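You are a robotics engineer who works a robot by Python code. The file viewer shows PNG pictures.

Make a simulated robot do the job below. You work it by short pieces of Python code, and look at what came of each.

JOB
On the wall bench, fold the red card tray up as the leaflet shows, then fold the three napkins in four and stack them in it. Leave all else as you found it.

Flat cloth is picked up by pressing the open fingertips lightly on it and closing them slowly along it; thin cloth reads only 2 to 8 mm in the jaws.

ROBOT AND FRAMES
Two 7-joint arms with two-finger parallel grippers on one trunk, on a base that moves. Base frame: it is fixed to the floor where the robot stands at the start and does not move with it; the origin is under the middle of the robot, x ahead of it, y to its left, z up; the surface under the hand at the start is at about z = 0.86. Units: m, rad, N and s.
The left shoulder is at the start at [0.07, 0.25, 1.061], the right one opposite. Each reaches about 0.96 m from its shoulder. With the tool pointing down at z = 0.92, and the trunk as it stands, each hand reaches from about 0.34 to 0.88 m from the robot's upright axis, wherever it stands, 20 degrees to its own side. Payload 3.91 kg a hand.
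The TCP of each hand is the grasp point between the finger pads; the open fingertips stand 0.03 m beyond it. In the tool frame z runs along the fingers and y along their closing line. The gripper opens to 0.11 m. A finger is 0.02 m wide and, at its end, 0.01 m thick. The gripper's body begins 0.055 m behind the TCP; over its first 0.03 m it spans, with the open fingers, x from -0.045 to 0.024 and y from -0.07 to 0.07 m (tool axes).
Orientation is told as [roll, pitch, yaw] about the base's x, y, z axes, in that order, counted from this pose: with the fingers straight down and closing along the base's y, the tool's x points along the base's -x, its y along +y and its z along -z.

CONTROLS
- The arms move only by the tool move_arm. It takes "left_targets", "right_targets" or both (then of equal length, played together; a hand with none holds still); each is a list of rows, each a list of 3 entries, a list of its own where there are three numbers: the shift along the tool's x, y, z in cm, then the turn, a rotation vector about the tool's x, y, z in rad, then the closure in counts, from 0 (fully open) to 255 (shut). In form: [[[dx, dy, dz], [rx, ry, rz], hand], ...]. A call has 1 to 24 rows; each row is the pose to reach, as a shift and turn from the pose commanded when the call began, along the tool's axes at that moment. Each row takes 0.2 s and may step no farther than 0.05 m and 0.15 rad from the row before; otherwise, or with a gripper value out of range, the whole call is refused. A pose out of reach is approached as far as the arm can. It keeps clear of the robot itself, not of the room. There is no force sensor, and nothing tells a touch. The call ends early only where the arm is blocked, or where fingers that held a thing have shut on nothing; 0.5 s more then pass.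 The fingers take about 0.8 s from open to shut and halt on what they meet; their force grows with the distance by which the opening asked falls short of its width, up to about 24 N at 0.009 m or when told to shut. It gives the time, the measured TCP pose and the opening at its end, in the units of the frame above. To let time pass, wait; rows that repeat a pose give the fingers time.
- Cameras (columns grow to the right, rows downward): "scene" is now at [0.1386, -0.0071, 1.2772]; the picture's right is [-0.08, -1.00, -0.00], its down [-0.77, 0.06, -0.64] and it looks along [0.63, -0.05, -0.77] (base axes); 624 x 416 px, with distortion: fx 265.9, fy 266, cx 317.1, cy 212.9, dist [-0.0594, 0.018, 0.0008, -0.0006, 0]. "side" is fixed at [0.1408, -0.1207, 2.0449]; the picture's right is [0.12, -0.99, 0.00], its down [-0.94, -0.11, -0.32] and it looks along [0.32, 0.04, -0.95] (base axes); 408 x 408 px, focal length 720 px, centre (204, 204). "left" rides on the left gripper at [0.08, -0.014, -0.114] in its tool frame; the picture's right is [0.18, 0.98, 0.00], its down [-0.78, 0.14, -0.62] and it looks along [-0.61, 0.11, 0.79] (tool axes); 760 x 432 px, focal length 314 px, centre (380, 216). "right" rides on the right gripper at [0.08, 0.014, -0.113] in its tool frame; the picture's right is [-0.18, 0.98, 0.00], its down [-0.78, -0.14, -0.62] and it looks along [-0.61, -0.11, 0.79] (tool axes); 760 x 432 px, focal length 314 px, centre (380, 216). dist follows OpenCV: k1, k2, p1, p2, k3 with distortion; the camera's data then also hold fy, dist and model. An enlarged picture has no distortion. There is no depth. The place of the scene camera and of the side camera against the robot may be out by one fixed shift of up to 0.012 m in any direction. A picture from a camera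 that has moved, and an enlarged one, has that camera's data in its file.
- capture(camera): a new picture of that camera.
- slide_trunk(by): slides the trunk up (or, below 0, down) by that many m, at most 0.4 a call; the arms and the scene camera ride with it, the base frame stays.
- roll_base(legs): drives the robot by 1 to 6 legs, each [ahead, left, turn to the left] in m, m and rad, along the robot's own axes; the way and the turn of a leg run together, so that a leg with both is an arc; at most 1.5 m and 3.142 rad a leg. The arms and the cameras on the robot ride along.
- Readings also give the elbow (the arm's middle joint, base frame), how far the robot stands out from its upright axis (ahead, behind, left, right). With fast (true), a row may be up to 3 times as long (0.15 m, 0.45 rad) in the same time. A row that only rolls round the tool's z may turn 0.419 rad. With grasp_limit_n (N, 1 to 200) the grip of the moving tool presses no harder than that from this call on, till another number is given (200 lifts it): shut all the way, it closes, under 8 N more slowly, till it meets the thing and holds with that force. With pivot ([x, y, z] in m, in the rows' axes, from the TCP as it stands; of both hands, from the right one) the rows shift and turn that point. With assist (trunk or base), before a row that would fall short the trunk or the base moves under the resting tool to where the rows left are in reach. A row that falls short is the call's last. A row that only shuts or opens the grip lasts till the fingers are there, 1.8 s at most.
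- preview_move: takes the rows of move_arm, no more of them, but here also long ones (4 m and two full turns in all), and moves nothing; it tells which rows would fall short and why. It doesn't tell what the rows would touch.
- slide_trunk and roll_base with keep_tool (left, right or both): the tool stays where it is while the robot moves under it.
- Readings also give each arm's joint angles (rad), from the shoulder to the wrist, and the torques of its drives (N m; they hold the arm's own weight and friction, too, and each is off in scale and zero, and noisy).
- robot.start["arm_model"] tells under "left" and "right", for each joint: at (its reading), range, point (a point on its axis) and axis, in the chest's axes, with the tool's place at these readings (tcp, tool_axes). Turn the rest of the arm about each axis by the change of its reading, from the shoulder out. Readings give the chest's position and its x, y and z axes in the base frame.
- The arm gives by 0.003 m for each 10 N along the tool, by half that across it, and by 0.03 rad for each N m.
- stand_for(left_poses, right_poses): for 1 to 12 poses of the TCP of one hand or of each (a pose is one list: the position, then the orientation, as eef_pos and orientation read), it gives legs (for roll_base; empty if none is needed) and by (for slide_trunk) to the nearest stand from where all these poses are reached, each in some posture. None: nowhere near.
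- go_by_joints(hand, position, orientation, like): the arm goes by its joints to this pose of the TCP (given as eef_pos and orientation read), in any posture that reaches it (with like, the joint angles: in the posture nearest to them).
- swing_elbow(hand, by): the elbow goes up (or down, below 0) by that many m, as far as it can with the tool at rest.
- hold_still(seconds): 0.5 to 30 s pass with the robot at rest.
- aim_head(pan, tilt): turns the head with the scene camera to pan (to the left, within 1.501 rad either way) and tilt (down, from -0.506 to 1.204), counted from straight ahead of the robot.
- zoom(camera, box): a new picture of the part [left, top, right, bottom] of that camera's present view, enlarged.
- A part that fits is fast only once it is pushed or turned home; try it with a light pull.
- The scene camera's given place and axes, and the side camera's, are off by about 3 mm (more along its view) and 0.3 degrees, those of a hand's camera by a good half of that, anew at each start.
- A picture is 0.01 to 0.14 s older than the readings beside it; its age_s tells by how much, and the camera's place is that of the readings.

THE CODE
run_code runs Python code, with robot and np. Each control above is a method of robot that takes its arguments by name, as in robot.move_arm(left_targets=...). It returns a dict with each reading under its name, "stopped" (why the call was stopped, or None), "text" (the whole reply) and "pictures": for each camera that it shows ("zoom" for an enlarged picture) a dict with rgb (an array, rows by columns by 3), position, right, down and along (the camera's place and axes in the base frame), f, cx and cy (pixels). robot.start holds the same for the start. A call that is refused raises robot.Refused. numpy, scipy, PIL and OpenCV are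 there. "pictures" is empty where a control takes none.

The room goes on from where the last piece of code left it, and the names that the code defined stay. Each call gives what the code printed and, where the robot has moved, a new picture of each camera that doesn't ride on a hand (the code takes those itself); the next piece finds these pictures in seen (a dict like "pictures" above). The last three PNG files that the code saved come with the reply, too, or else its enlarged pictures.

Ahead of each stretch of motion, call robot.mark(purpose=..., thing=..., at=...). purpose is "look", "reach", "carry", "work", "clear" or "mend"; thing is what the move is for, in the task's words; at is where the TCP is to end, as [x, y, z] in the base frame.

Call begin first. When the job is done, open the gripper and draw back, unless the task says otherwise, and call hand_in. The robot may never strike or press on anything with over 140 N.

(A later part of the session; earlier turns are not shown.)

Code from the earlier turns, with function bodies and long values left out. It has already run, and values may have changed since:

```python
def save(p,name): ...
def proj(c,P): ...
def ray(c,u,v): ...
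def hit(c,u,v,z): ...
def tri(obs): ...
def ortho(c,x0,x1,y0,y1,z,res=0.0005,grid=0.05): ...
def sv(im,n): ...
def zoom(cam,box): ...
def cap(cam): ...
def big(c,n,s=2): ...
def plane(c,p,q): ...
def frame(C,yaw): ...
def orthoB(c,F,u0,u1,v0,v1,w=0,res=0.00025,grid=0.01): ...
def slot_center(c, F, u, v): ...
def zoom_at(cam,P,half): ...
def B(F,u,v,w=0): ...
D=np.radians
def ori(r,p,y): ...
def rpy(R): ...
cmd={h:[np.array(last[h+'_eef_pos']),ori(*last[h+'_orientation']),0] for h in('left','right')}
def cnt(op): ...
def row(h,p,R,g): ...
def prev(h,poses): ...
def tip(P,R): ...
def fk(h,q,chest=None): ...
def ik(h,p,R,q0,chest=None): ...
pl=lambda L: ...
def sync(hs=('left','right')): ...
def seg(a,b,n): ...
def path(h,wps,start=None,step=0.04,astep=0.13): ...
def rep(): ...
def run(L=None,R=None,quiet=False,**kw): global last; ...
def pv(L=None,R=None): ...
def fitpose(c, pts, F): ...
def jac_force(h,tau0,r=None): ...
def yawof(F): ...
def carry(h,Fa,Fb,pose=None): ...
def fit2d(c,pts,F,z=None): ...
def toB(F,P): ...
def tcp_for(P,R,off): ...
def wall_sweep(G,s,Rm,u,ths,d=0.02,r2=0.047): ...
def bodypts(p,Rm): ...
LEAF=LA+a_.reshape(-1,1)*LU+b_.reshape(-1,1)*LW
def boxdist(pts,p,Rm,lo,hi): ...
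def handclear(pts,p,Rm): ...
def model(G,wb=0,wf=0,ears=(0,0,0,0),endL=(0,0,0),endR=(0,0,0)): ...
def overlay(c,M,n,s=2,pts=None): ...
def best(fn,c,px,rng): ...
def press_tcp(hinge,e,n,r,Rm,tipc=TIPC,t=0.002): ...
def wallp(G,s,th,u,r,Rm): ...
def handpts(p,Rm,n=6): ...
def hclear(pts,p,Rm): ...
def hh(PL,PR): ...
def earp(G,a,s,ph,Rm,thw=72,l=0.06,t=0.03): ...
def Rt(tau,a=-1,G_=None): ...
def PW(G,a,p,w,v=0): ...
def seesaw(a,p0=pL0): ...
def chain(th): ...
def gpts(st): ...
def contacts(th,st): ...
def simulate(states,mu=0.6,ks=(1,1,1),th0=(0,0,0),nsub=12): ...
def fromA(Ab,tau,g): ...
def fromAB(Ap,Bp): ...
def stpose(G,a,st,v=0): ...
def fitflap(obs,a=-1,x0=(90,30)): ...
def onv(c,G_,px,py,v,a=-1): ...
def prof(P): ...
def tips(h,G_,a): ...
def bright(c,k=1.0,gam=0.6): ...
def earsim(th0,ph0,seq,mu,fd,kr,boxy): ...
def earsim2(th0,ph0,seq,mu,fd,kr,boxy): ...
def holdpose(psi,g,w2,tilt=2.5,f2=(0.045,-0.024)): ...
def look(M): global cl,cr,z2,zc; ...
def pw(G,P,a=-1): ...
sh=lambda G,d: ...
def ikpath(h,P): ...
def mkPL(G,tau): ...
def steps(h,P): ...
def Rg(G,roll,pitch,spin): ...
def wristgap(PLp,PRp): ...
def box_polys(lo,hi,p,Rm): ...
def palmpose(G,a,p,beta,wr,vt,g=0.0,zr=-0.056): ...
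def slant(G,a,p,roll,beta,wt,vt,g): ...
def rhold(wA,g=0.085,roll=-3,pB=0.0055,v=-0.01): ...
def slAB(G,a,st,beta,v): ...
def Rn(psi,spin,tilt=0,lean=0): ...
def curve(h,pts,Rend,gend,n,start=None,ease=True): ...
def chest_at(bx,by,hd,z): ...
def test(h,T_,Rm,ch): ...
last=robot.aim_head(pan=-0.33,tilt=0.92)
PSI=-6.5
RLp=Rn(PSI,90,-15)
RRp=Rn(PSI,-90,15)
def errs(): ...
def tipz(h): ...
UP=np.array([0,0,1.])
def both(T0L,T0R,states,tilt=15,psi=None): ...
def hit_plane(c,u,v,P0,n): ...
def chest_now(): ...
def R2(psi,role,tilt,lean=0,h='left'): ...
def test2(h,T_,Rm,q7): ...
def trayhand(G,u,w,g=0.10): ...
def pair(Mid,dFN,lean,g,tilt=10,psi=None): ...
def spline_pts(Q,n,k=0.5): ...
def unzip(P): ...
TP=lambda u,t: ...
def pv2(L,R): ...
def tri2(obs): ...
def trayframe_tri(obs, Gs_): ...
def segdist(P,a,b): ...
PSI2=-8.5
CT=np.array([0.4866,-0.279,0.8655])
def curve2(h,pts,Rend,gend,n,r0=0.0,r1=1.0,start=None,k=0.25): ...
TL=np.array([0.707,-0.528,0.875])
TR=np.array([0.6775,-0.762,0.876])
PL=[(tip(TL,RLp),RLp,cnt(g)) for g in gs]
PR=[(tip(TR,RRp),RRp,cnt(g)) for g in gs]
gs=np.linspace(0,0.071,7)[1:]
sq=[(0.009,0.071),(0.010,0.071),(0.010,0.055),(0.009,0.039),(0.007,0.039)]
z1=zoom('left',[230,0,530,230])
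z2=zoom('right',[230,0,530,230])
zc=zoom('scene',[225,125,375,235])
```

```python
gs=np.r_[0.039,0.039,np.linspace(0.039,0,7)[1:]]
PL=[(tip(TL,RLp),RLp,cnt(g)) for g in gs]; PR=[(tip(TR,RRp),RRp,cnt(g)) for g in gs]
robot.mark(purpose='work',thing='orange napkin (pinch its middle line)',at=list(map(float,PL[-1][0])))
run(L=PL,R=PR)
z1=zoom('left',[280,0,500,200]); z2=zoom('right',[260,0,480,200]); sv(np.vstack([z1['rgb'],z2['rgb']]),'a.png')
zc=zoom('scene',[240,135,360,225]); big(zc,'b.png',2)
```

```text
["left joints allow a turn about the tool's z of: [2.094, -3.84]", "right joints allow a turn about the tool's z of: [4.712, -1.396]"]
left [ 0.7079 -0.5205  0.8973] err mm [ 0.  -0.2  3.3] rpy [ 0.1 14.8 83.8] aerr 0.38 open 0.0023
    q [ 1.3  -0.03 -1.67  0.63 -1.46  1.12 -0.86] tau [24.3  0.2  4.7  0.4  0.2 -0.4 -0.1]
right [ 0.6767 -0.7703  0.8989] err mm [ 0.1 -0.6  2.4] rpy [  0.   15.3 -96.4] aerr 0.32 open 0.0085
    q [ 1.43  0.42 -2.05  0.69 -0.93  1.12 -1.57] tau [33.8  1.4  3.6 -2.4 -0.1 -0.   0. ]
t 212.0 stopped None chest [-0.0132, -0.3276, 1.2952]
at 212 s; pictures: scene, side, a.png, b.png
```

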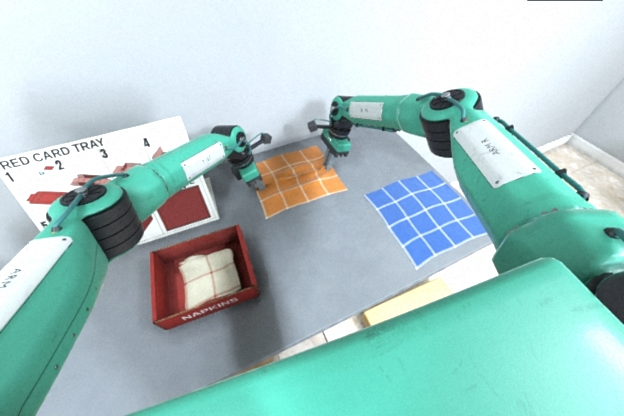

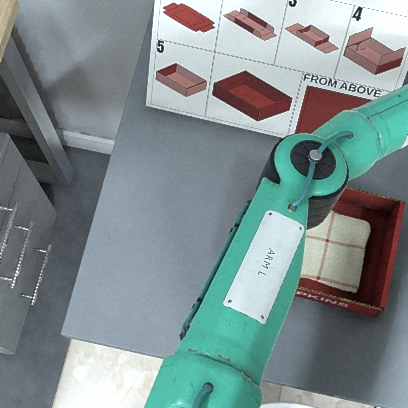

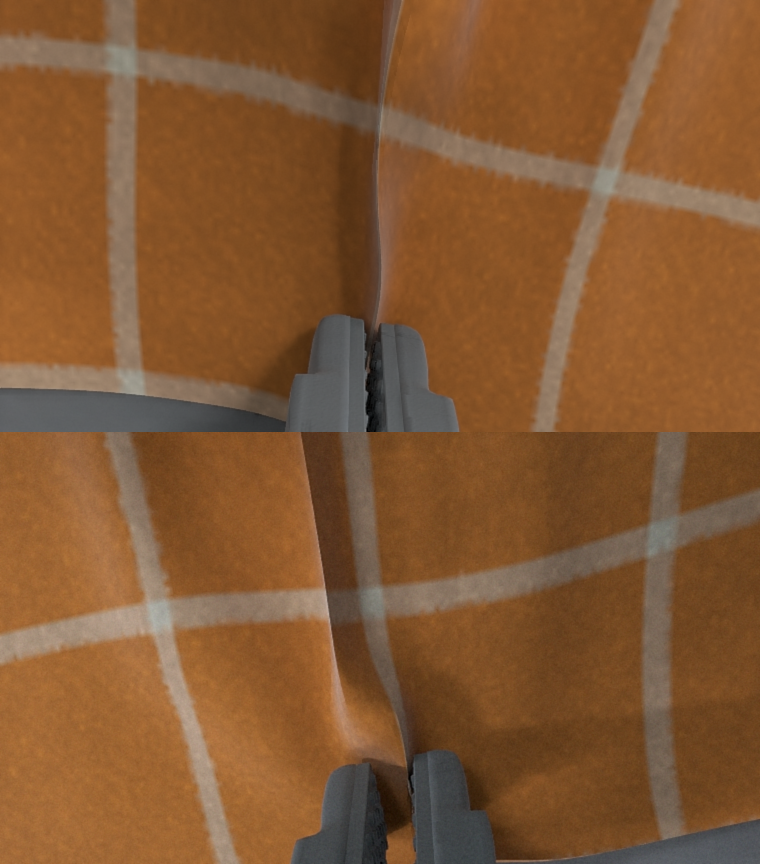

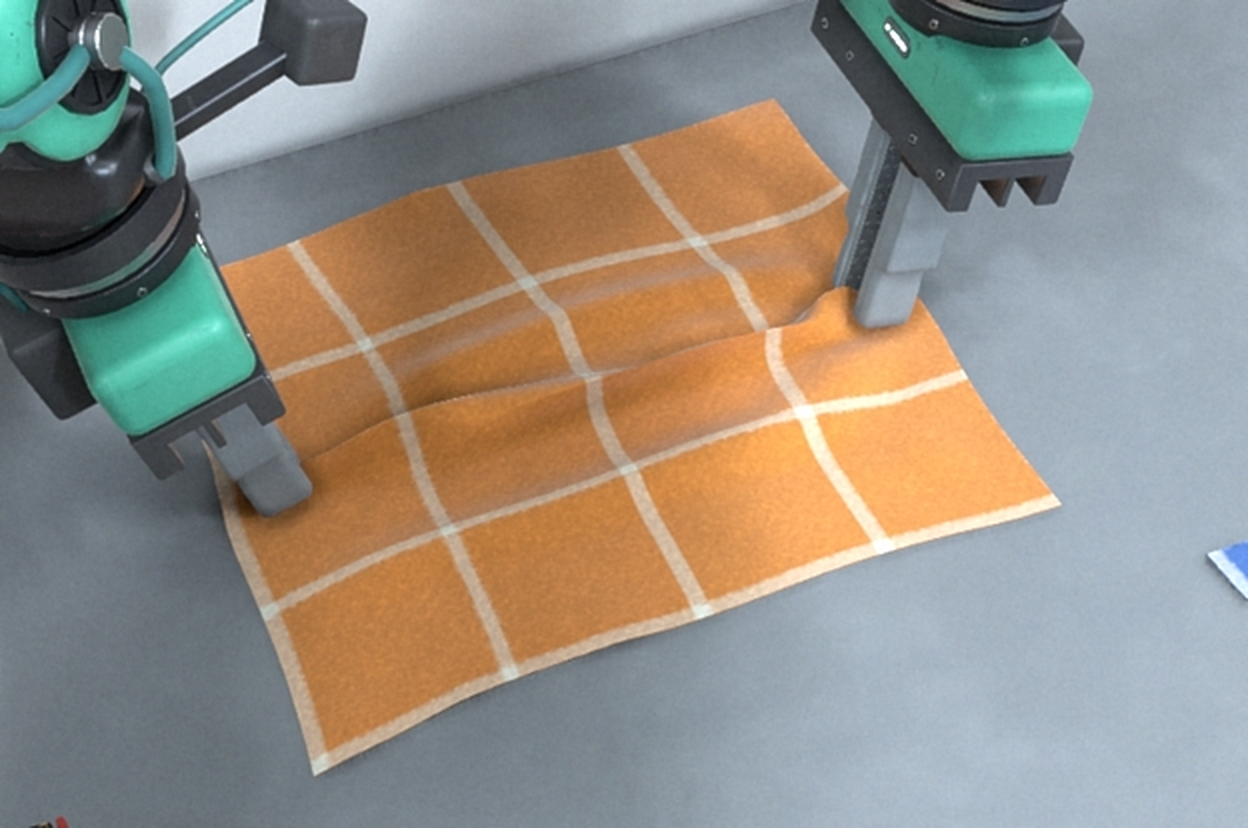

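```python
z2=zoom('right',[320,110,450,230]); big(bright(z2,1,0.7),'a.png',2)
z1=zoom('left',[320,110,450,230]); big(bright(z1,1,0.7),'b.png',2)
zc=zoom('scene',[310,150,350,185]); big(bright(zc,1,0.8),'c.png',2)
```

```text
at 212 s; pictures: a.png, b.png, c.png
```

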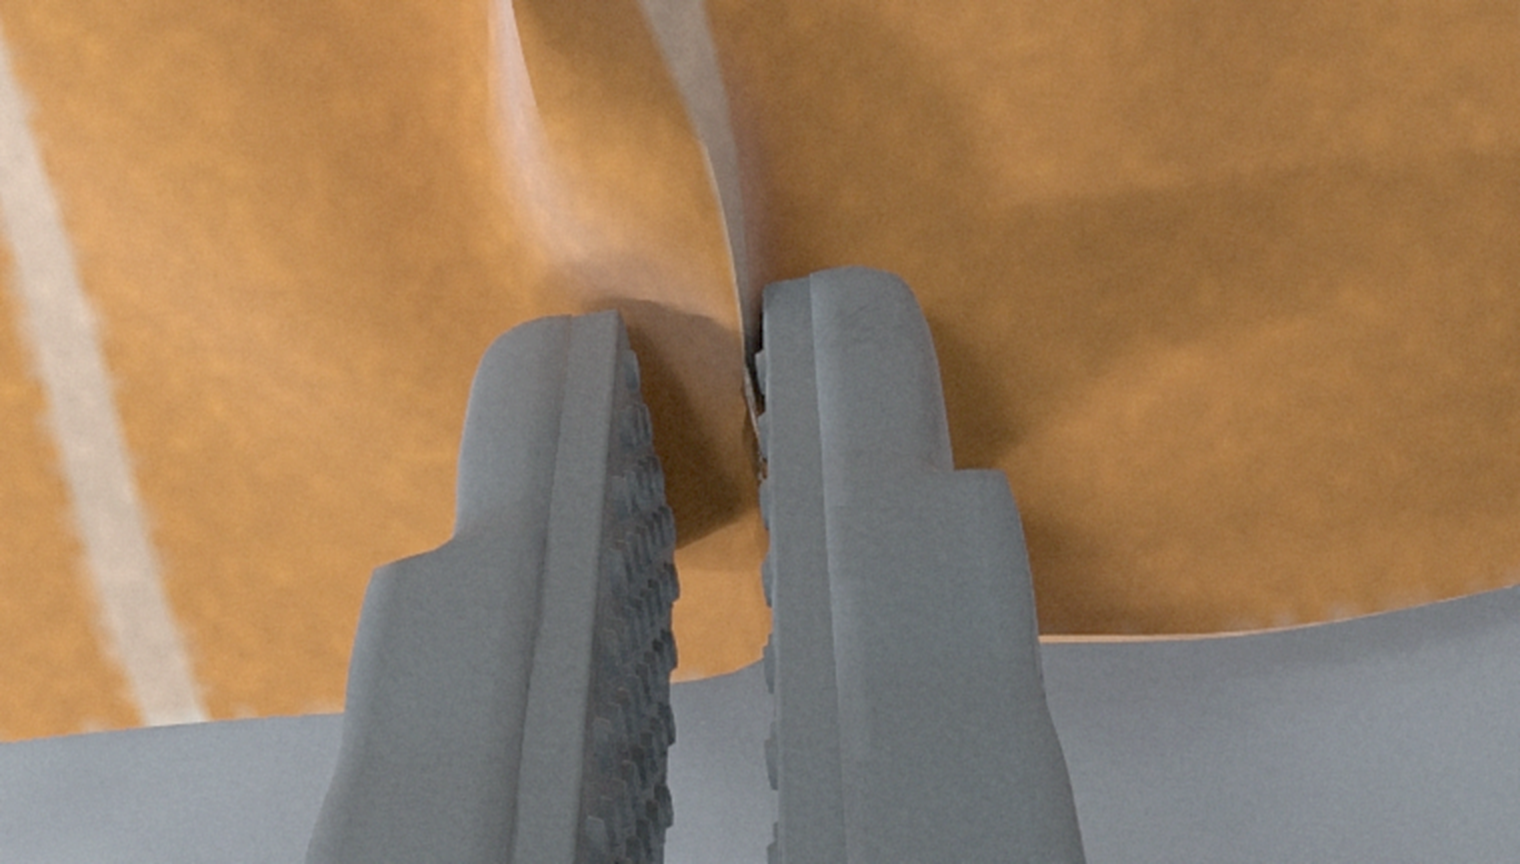

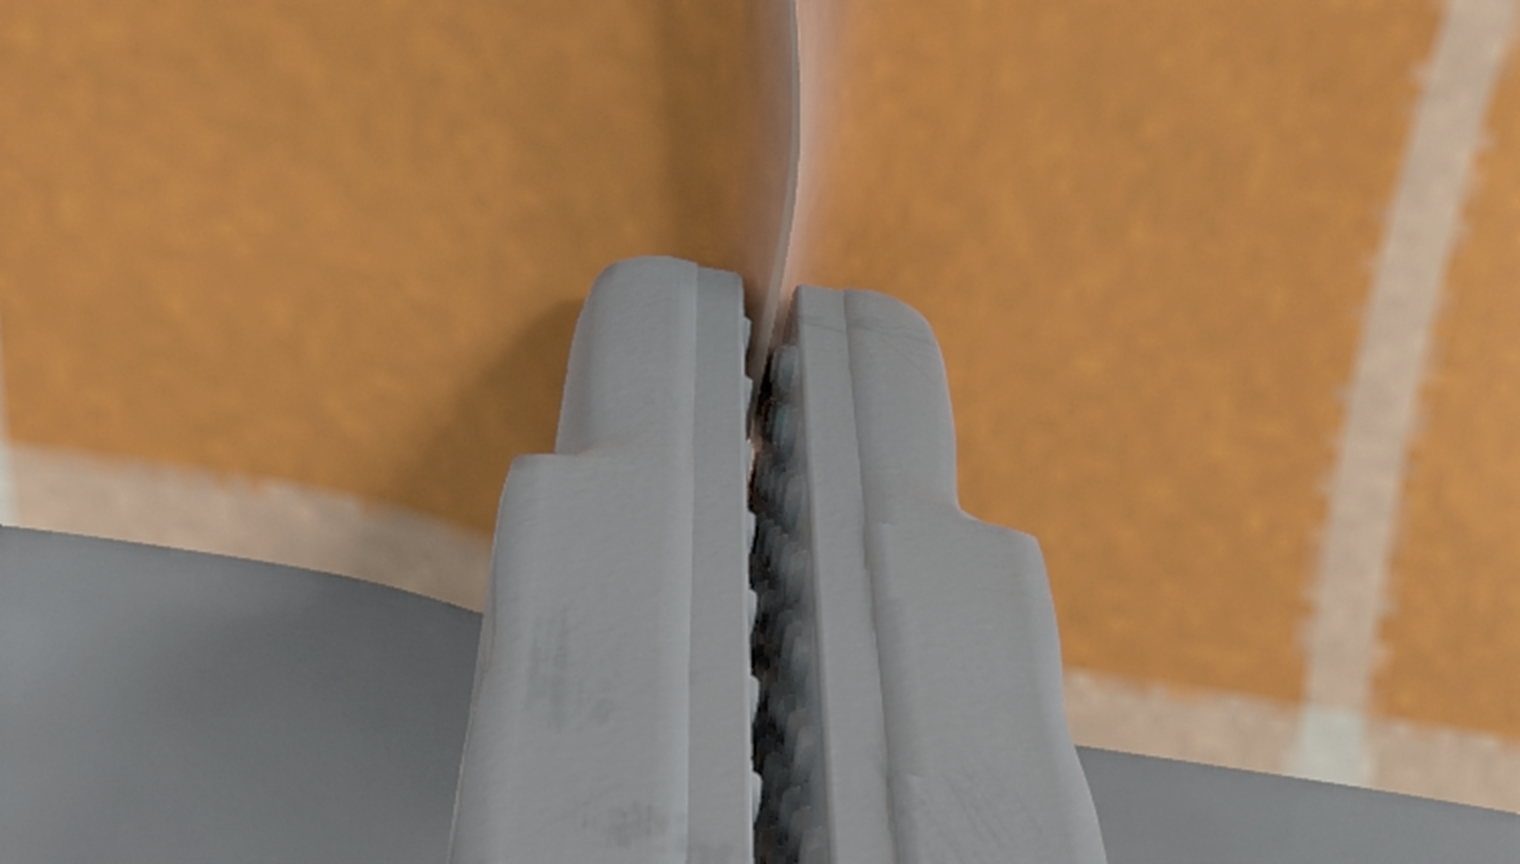

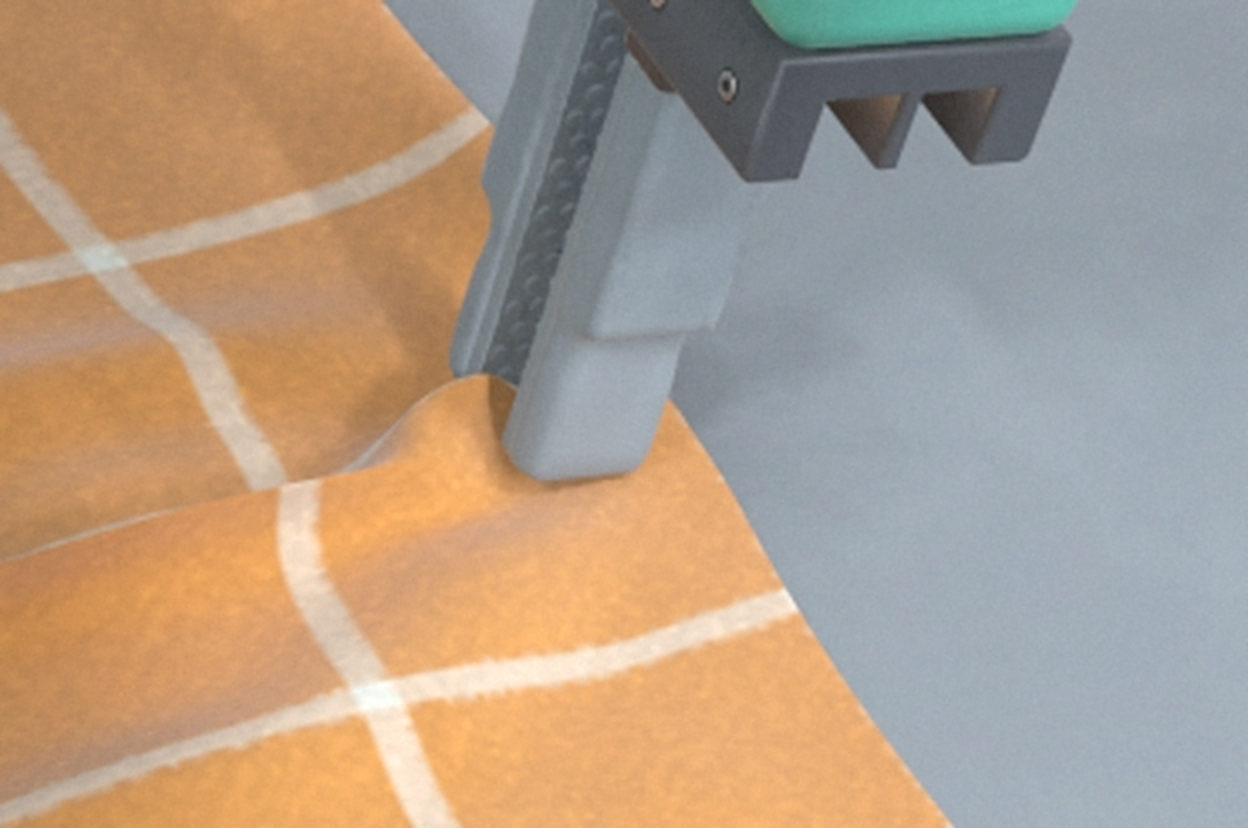

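```python
sq=[0.003,0.0045,0.005]
run(L=[(tip(TL+dz*UP,RLp),RLp,255) for dz in sq],R=[(tip(TR+dz*UP,RRp),RRp,255) for dz in sq])
z2=zoom('right',[320,110,450,230]); big(bright(z2,1,0.7),'a.png',2)
zc=zoom('scene',[240,135,360,225]); big(zc,'b.png',2)
```

```text
["left joints allow a turn about the tool's z of: [2.094, -3.84]", "right joints allow a turn about the tool's z of: [4.712, -1.396]"]
left [ 0.7079 -0.5203  0.8998] err mm [ 0.  -0.   0.8] rpy [ 0.1 14.8 83.8] aerr 0.38 open 0.0023
    q [ 1.3  -0.02 -1.68  0.65 -1.46  1.12 -0.84] tau [26.7 -0.4  5.4 -0.4  0.6 -0.3 -0.1]
right [ 0.6767 -0.7705  0.9012] err mm [ 0.1 -0.8 -0.3] rpy [ -0.2  15.3 -96.4] aerr 0.39 open 0.0021
    q [ 1.44  0.42 -2.05  0.7  -0.93  1.12 -1.57] tau [37.4  0.7  4.6 -2.6  0.3 -0.   0.1]
t 213.1 stopped None chest [-0.0119, -0.3282, 1.2956]
at 213 s; pictures: scene, side, a.png, b.png
```

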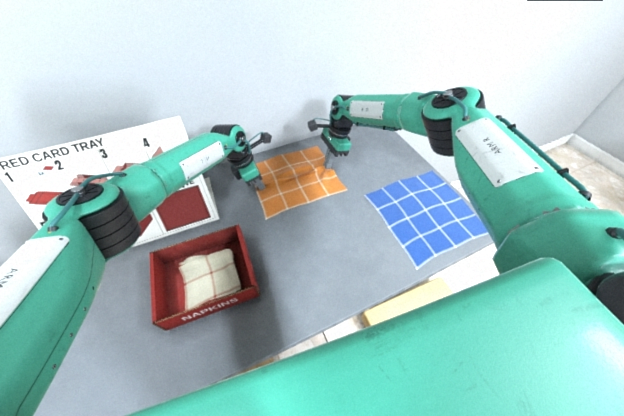

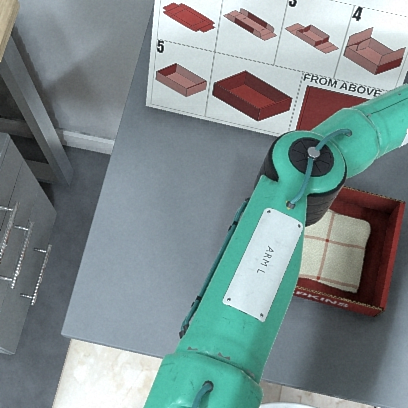

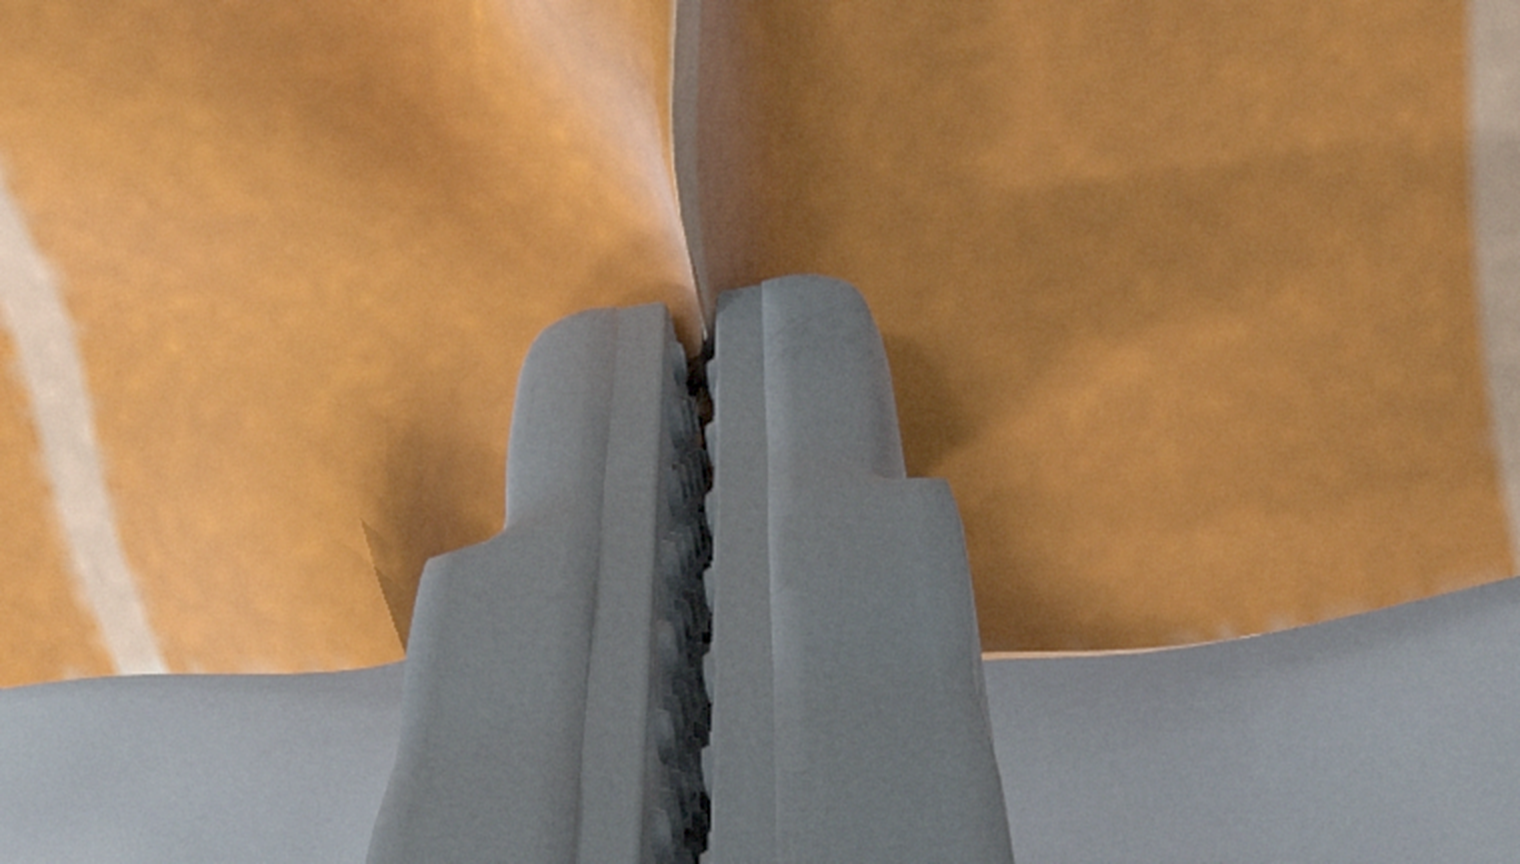

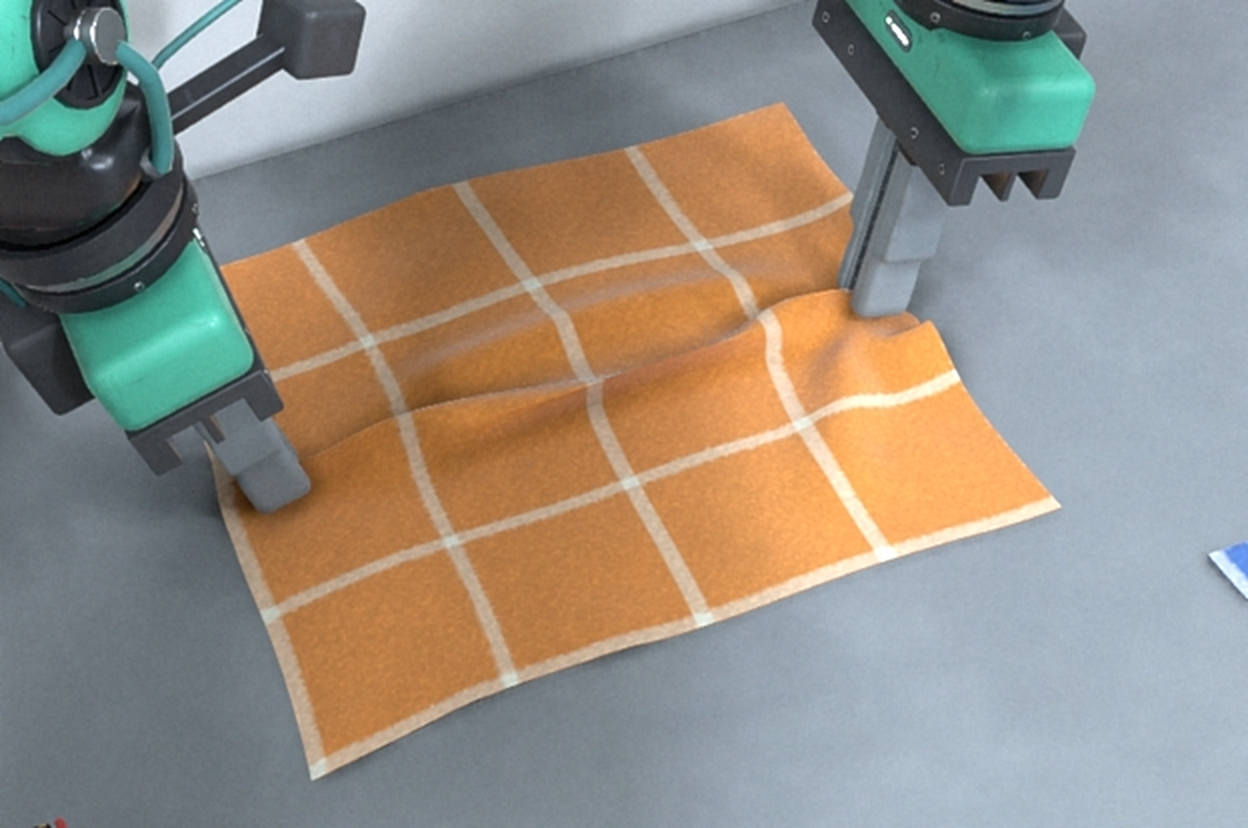

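```python
cs_=cap('scene'); cd=cap('side'); cl=cap('left'); cr=cap('right')
big(cs_,'a.png',2); big(cd,'b.png',2)
sv(np.vstack([cl['rgb'],cr['rgb']]),'c.png')
print(TL,TR)
```

```text
[ 0.707 -0.528  0.865] [ 0.6775 -0.762   0.8675]
at 213 s; pictures: a.png, b.png, c.png
```

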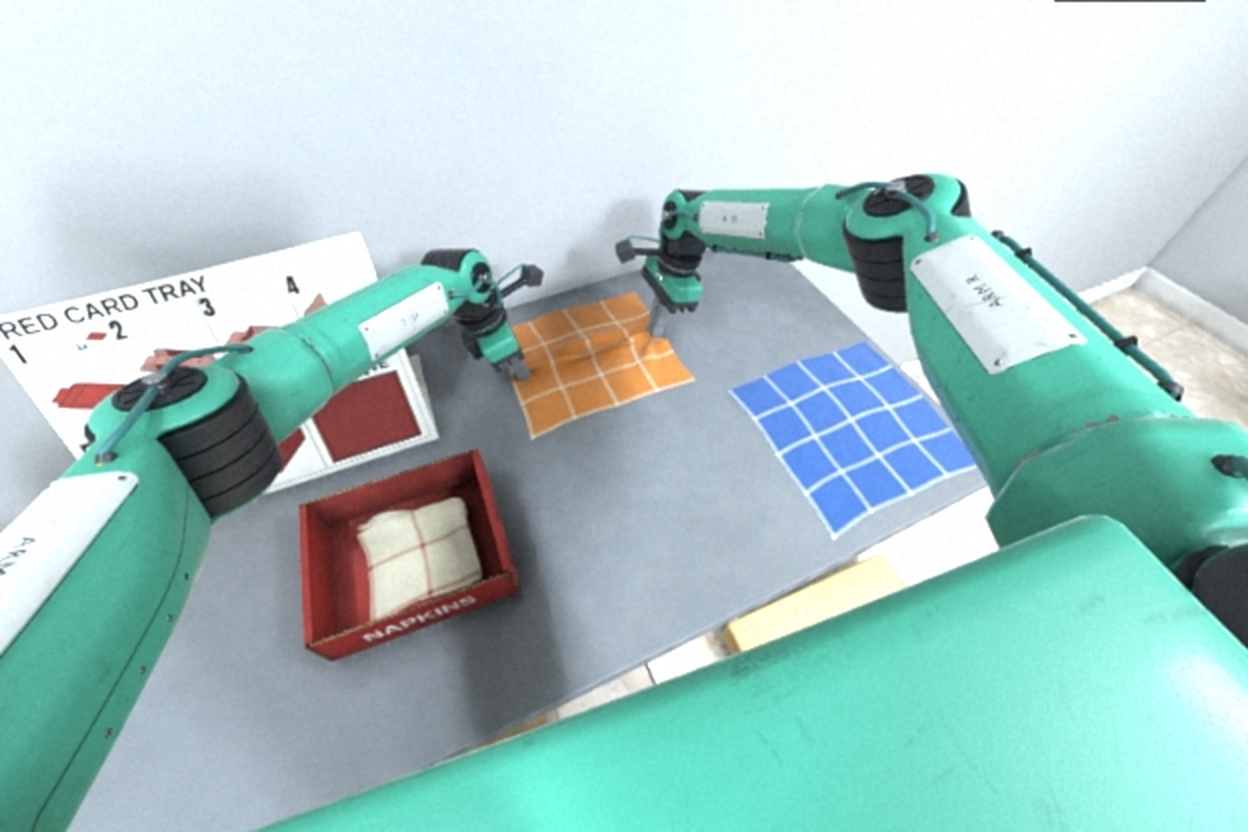

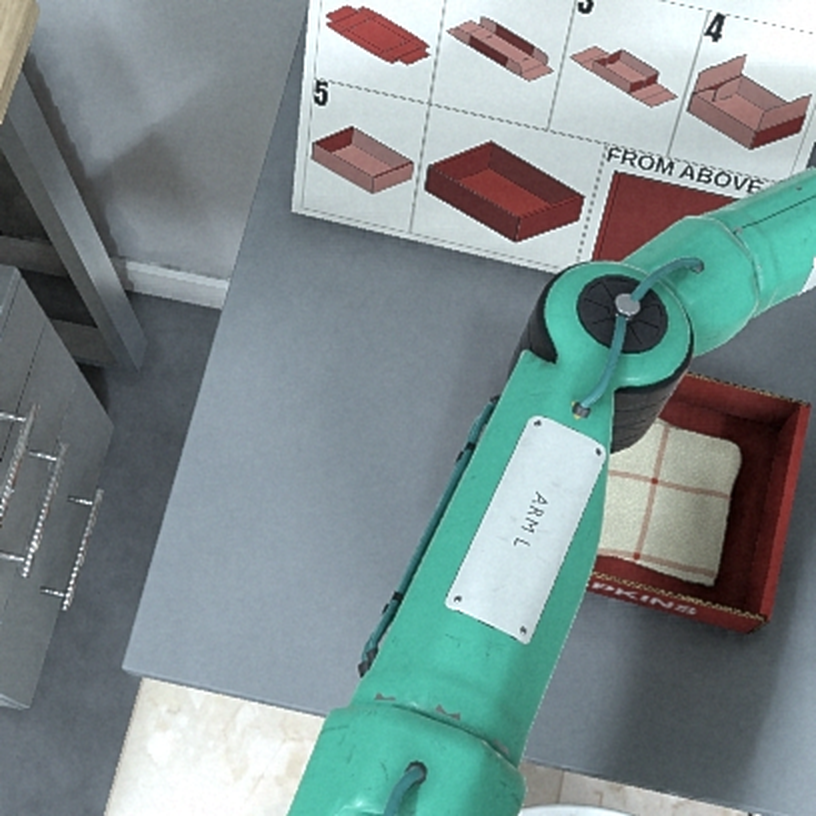

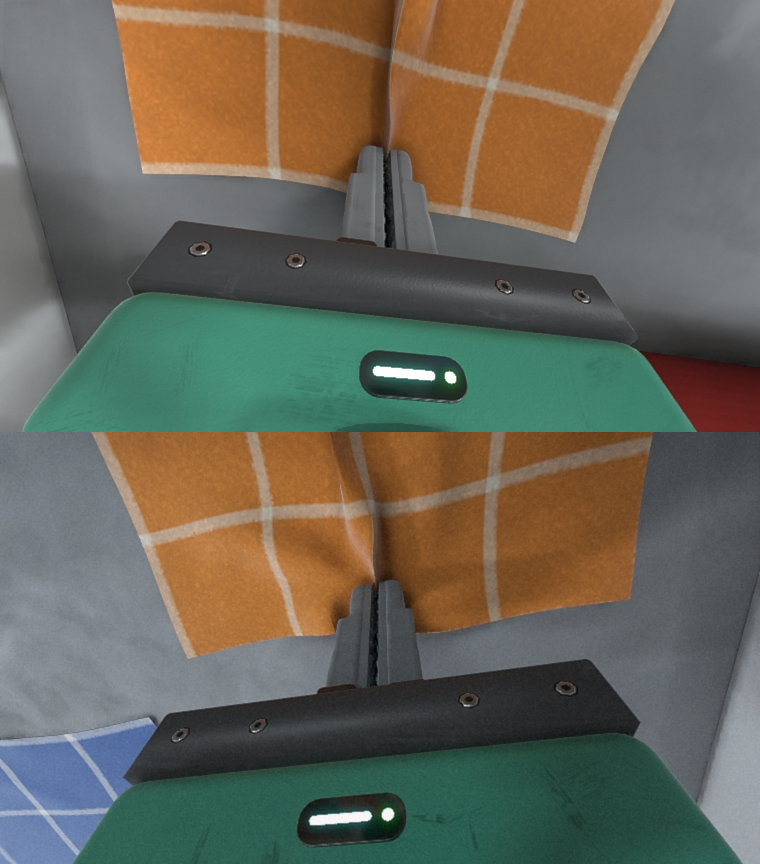

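```python
T0Lo=np.array([0.3995,-0.497,0.865]); 
f_=np.array([np.cos(D(PSI)),np.sin(D(PSI)),0]); l_=np.array([-np.sin(D(PSI)),np.cos(D(PSI)),0])
dF=(T0Lo-TL)@f_; dl=(T0Lo-TL)@l_
print(dF,dl)
Q=[(0,0.005),(-0.004,0.04),(-0.02,0.09),(-0.06,0.135),(-0.13,0.152),(-0.25,0.152),(-0.32,0.147),(dF-0.055,0.139)]
S=spline_pts(Q,18,k=0.7)
L_,R_=both(TL,TR,[(f,u,0,0,0.0015*min(1,u/0.1)) for f,u in S])
pv2(L_,R_)
print(np.round([np.linalg.norm(L_[i+1][0]-L_[i][0]) for i in range(len(L_)-1)],3))
print(L_[-1][0],R_[-1][0])
print(min(handclear(LEAF,p,Rm) for p,Rm,g in L_))
```

```text
-0.3090326452473557 -0.004009260707657071
18 every row is in reach
[0.01  0.014 0.019 0.026 0.031 0.037 0.039 0.044 0.042 0.041 0.037 0.031
 0.025 0.019 0.014 0.01  0.008]
[ 0.34635619 -0.47758532  1.03297777] [ 0.31475863 -0.72999535  1.03547777]
0.038407100593852335
at 213 s; pictures: scene, side
```

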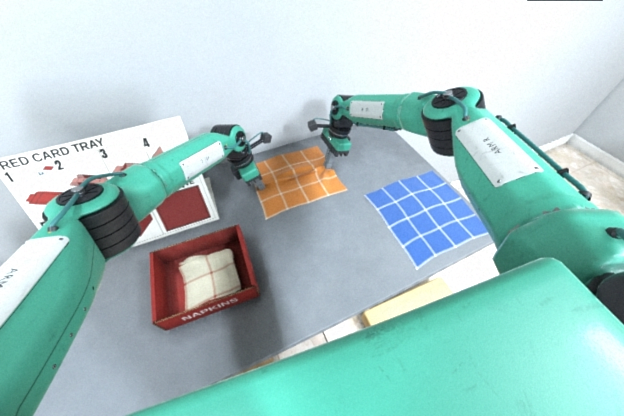

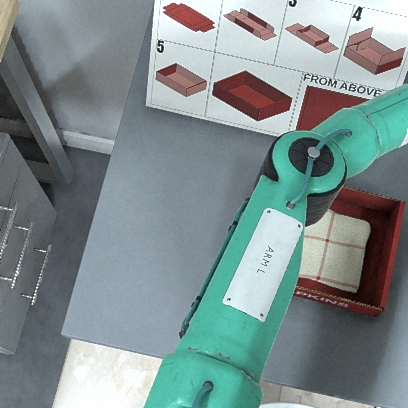

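```python
robot.mark(purpose='work',thing='orange napkin (first fold)',at=[float(v) for v in L_[-1][0]])
run(L=L_,R=R_)
cs_=cap('scene'); cl=cap('left'); cr=cap('right')
big(cs_,'a.png',2)
sv(np.vstack([cl['rgb'],cr['rgb']]),'c.png')
```

```text
["left joints allow a turn about the tool's z of: [3.491, -2.967]", "right joints allow a turn about the tool's z of: [3.84, -2.094]"]
left [ 0.3459 -0.4781  1.0333] err mm [-0.5 -0.5  0.3] rpy [ 0.  14.9 83.4] aerr 0.13 open 0.0023
    q [ 1.56  0.25 -1.78  2.1  -1.79  1.15  0.41] tau [19.1  2.6  8.4  0.3  0.1 -0.4 -0.1]
right [ 0.3135 -0.7307  1.0359] err mm [-1.3 -0.7  0.4] rpy [ -0.2  15.3 -96.4] aerr 0.39 open 0.0021
    q [ 1.87  1.37 -2.13  2.25 -1.49  1.15 -0.86] tau [14.2 -5.2  6.5  1.1  0.2 -0.1  0.1]
t 217.9 stopped None chest [-0.0148, -0.3282, 1.2951]
at 218 s; pictures: scene, side, a.png, c.png
```

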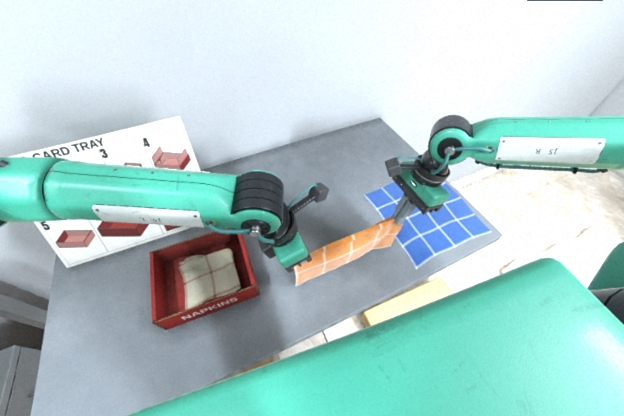

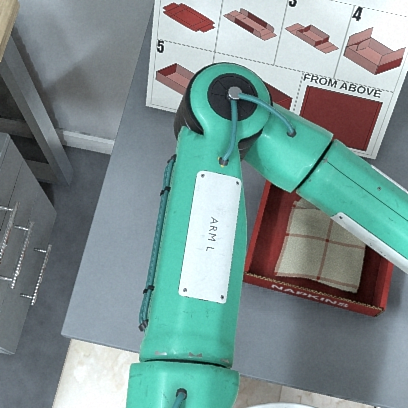

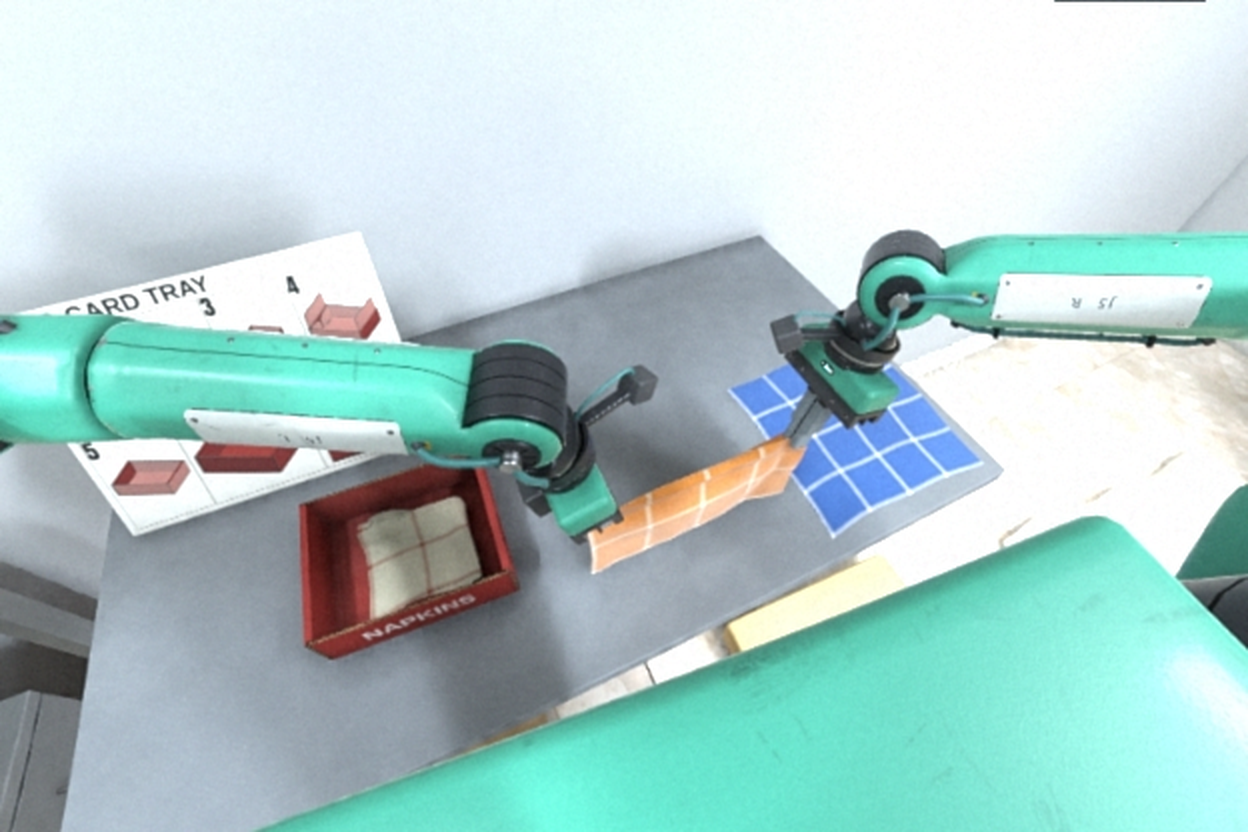

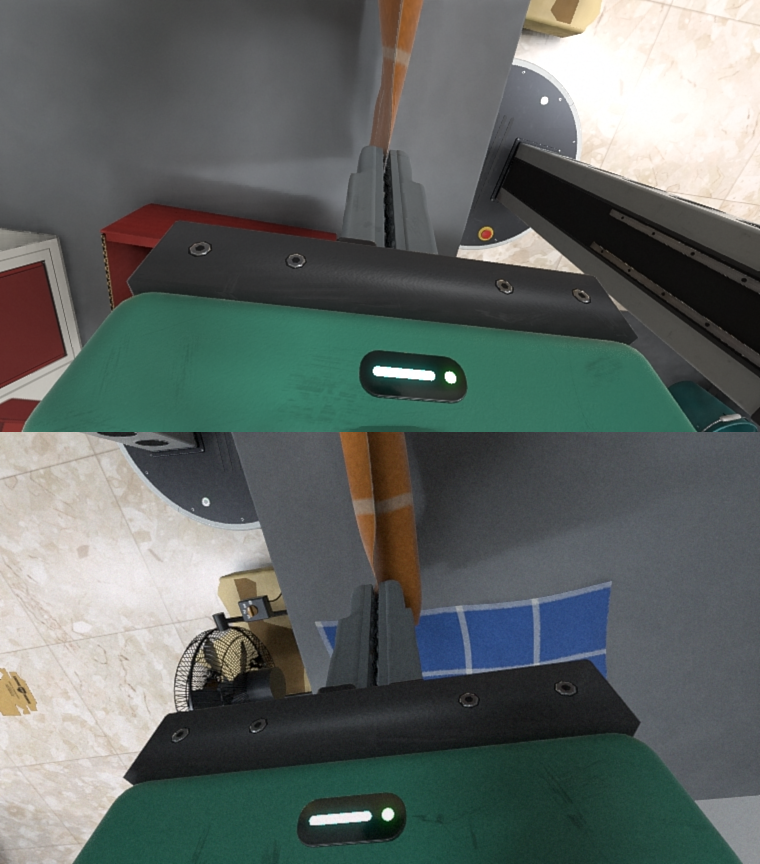

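```python
z=zoom('scene',[270,190,430,300]); big(z,'a.png',2); print(z['rgb'].shape)
tL=cmd['left'][0]+0.03*cmd['left'][1][:,2]; tR=cmd['right'][0]+0.03*cmd['right'][1][:,2]
print(tL,tR)
def hitplane(c,u,v,P0,n):
    d=ray(c,u,v); return c['position']+d*((P0-c['position'])@n)/(d@n)
for (u,v) in [(594,572),(700,525),(752,497),(782,492)]:
    for off in (0,-0.01): print((u,v),off,hitplane(cs_,u/2,v/2,tL+off*f_,f_).round(3))
```

```text
(414, 624, 3)
[ 0.34547721 -0.48529998  1.004     ] [ 0.3156376  -0.72228069  1.0065    ]
(594, 572) 0 [ 0.347 -0.468  0.876]
(594, 572) -0.01 [ 0.338 -0.464  0.901]
(700, 525) 0 [ 0.331 -0.615  0.882]
(700, 525) -0.01 [ 0.322 -0.606  0.907]
(752, 497) 0 [ 0.322 -0.69   0.9  ]
(752, 497) -0.01 [ 0.313 -0.678  0.924]
(782, 492) 0 [ 0.316 -0.744  0.874]
(782, 492) -0.01 [ 0.308 -0.729  0.899]
at 218 s; pictures: a.png
```

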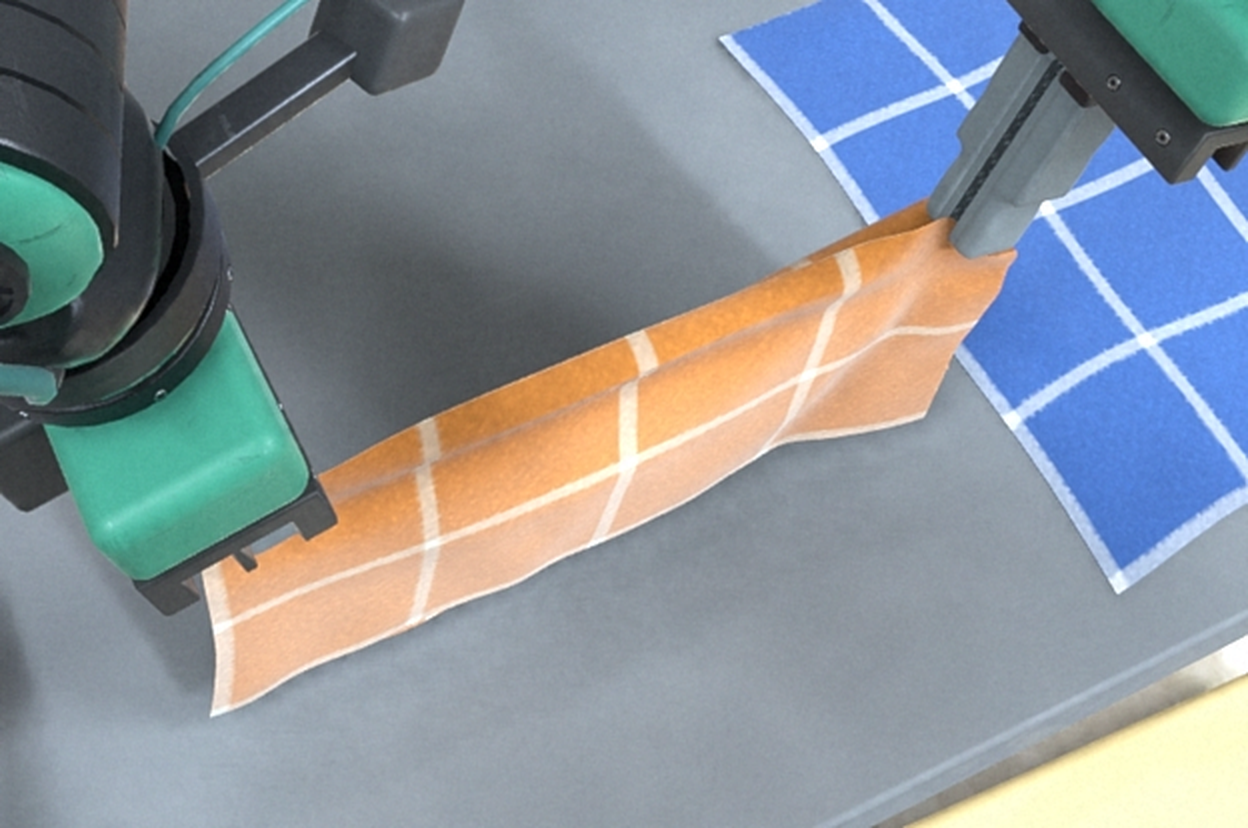

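```python
zl=zoom('left',[300,0,500,190]); zr=zoom('right',[280,0,480,190])
print(zl['rgb'].shape)
sv(np.hstack([bright(zl['rgb']) if False else zl['rgb'],zr['rgb']]),'a.png')
z=zoom('scene',[320,205,410,265]); big(z,'b.png',2)
```

```text
(432, 760, 3)
at 218 s; pictures: a.png, b.png
```

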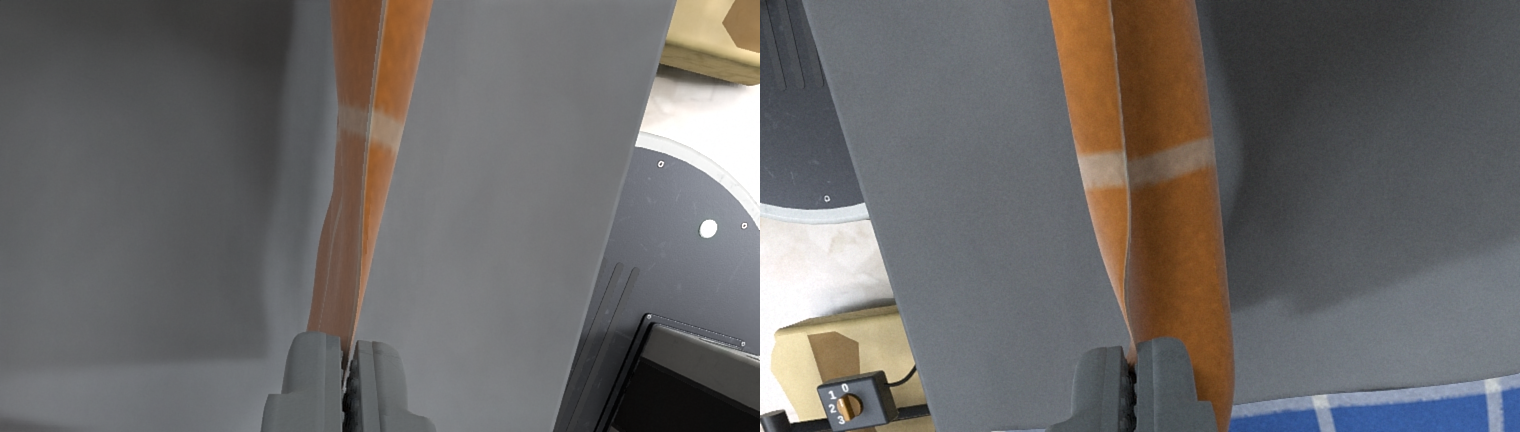

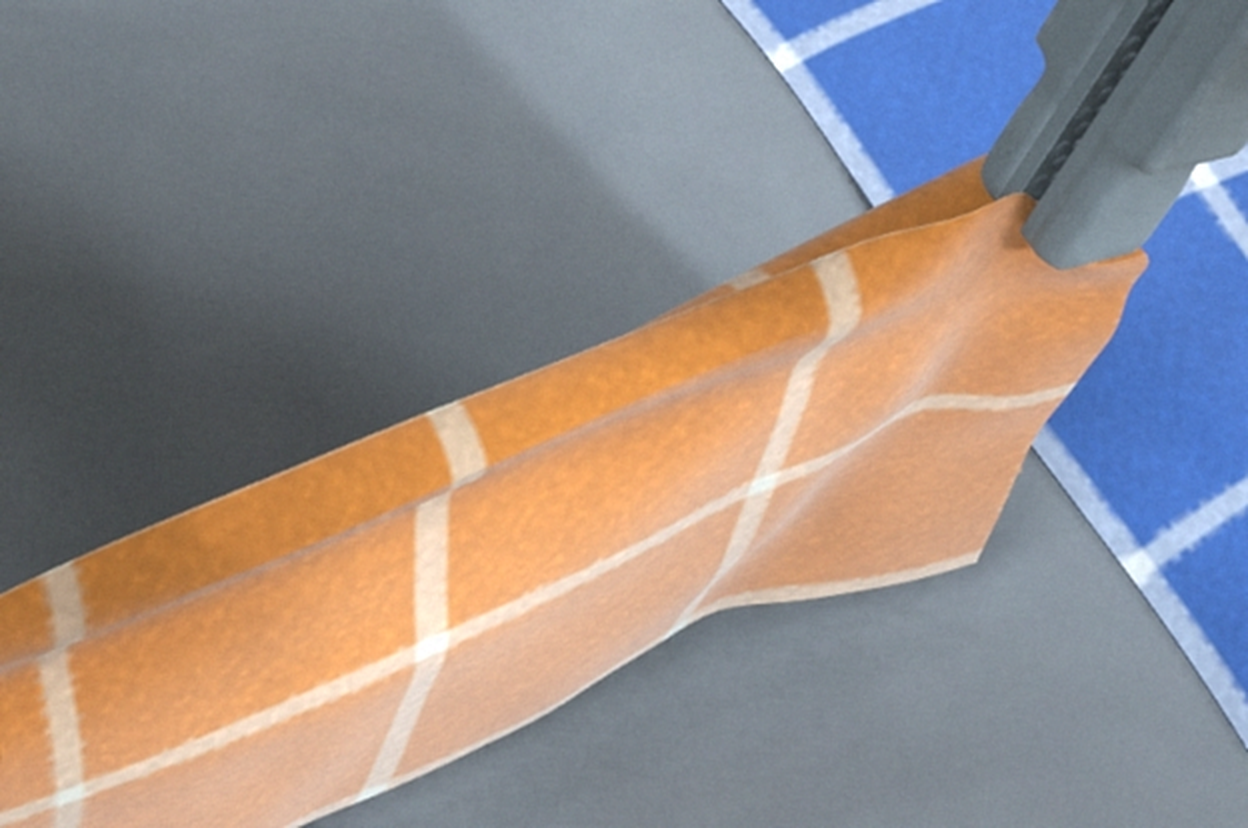

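```python
ef2=np.array([np.cos(D(PSI2)),np.sin(D(PSI2)),0]); el2_=np.array([-np.sin(D(PSI2)),np.cos(D(PSI2)),0])
def traypts(C=CT,psi=PSI2):
    f=np.array([np.cos(D(psi)),np.sin(D(psi)),0]); l=np.array([-np.sin(D(psi)),np.cos(D(psi)),0])
    P=[]
    for t in (0.02,0.04,0.064):
        for u in np.linspace(-0.114,0.114,24):
            for v in (-0.094,0.094): P.append(C+u*l+v*f+t*UP)
        for v in np.linspace(-0.094,0.094,20):
            for u in (-0.114,-0.106,0.106,0.114): P.append(C+u*l+v*f+t*UP)
    return np.array(P)
TRP=traypts()
st=[(-0.042,0.128,2),(-0.020,0.114,7),(0.004,0.096,14),(0.027,0.075,21),(0.048,0.053,28),(0.067,0.034,35),(0.082,0.020,42),(0.092,0.013,48),(0.094,0.012,49)]
L_,R_=both(TL,TR,[(dF+f,u,ln,0,0.0015) for f,u,ln in st])
pv2(L_,R_)
print([round(handclear(TRP,p,Rm),3) for p,Rm,g in L_])
```

```text
9 every row is in reach
[np.float64(0.138), np.float64(0.118), np.float64(0.092), np.float64(0.065), np.float64(0.043), np.float64(0.036), np.float64(0.035), np.float64(0.035), np.float64(0.035)]
at 218 s; pictures: scene, side
```

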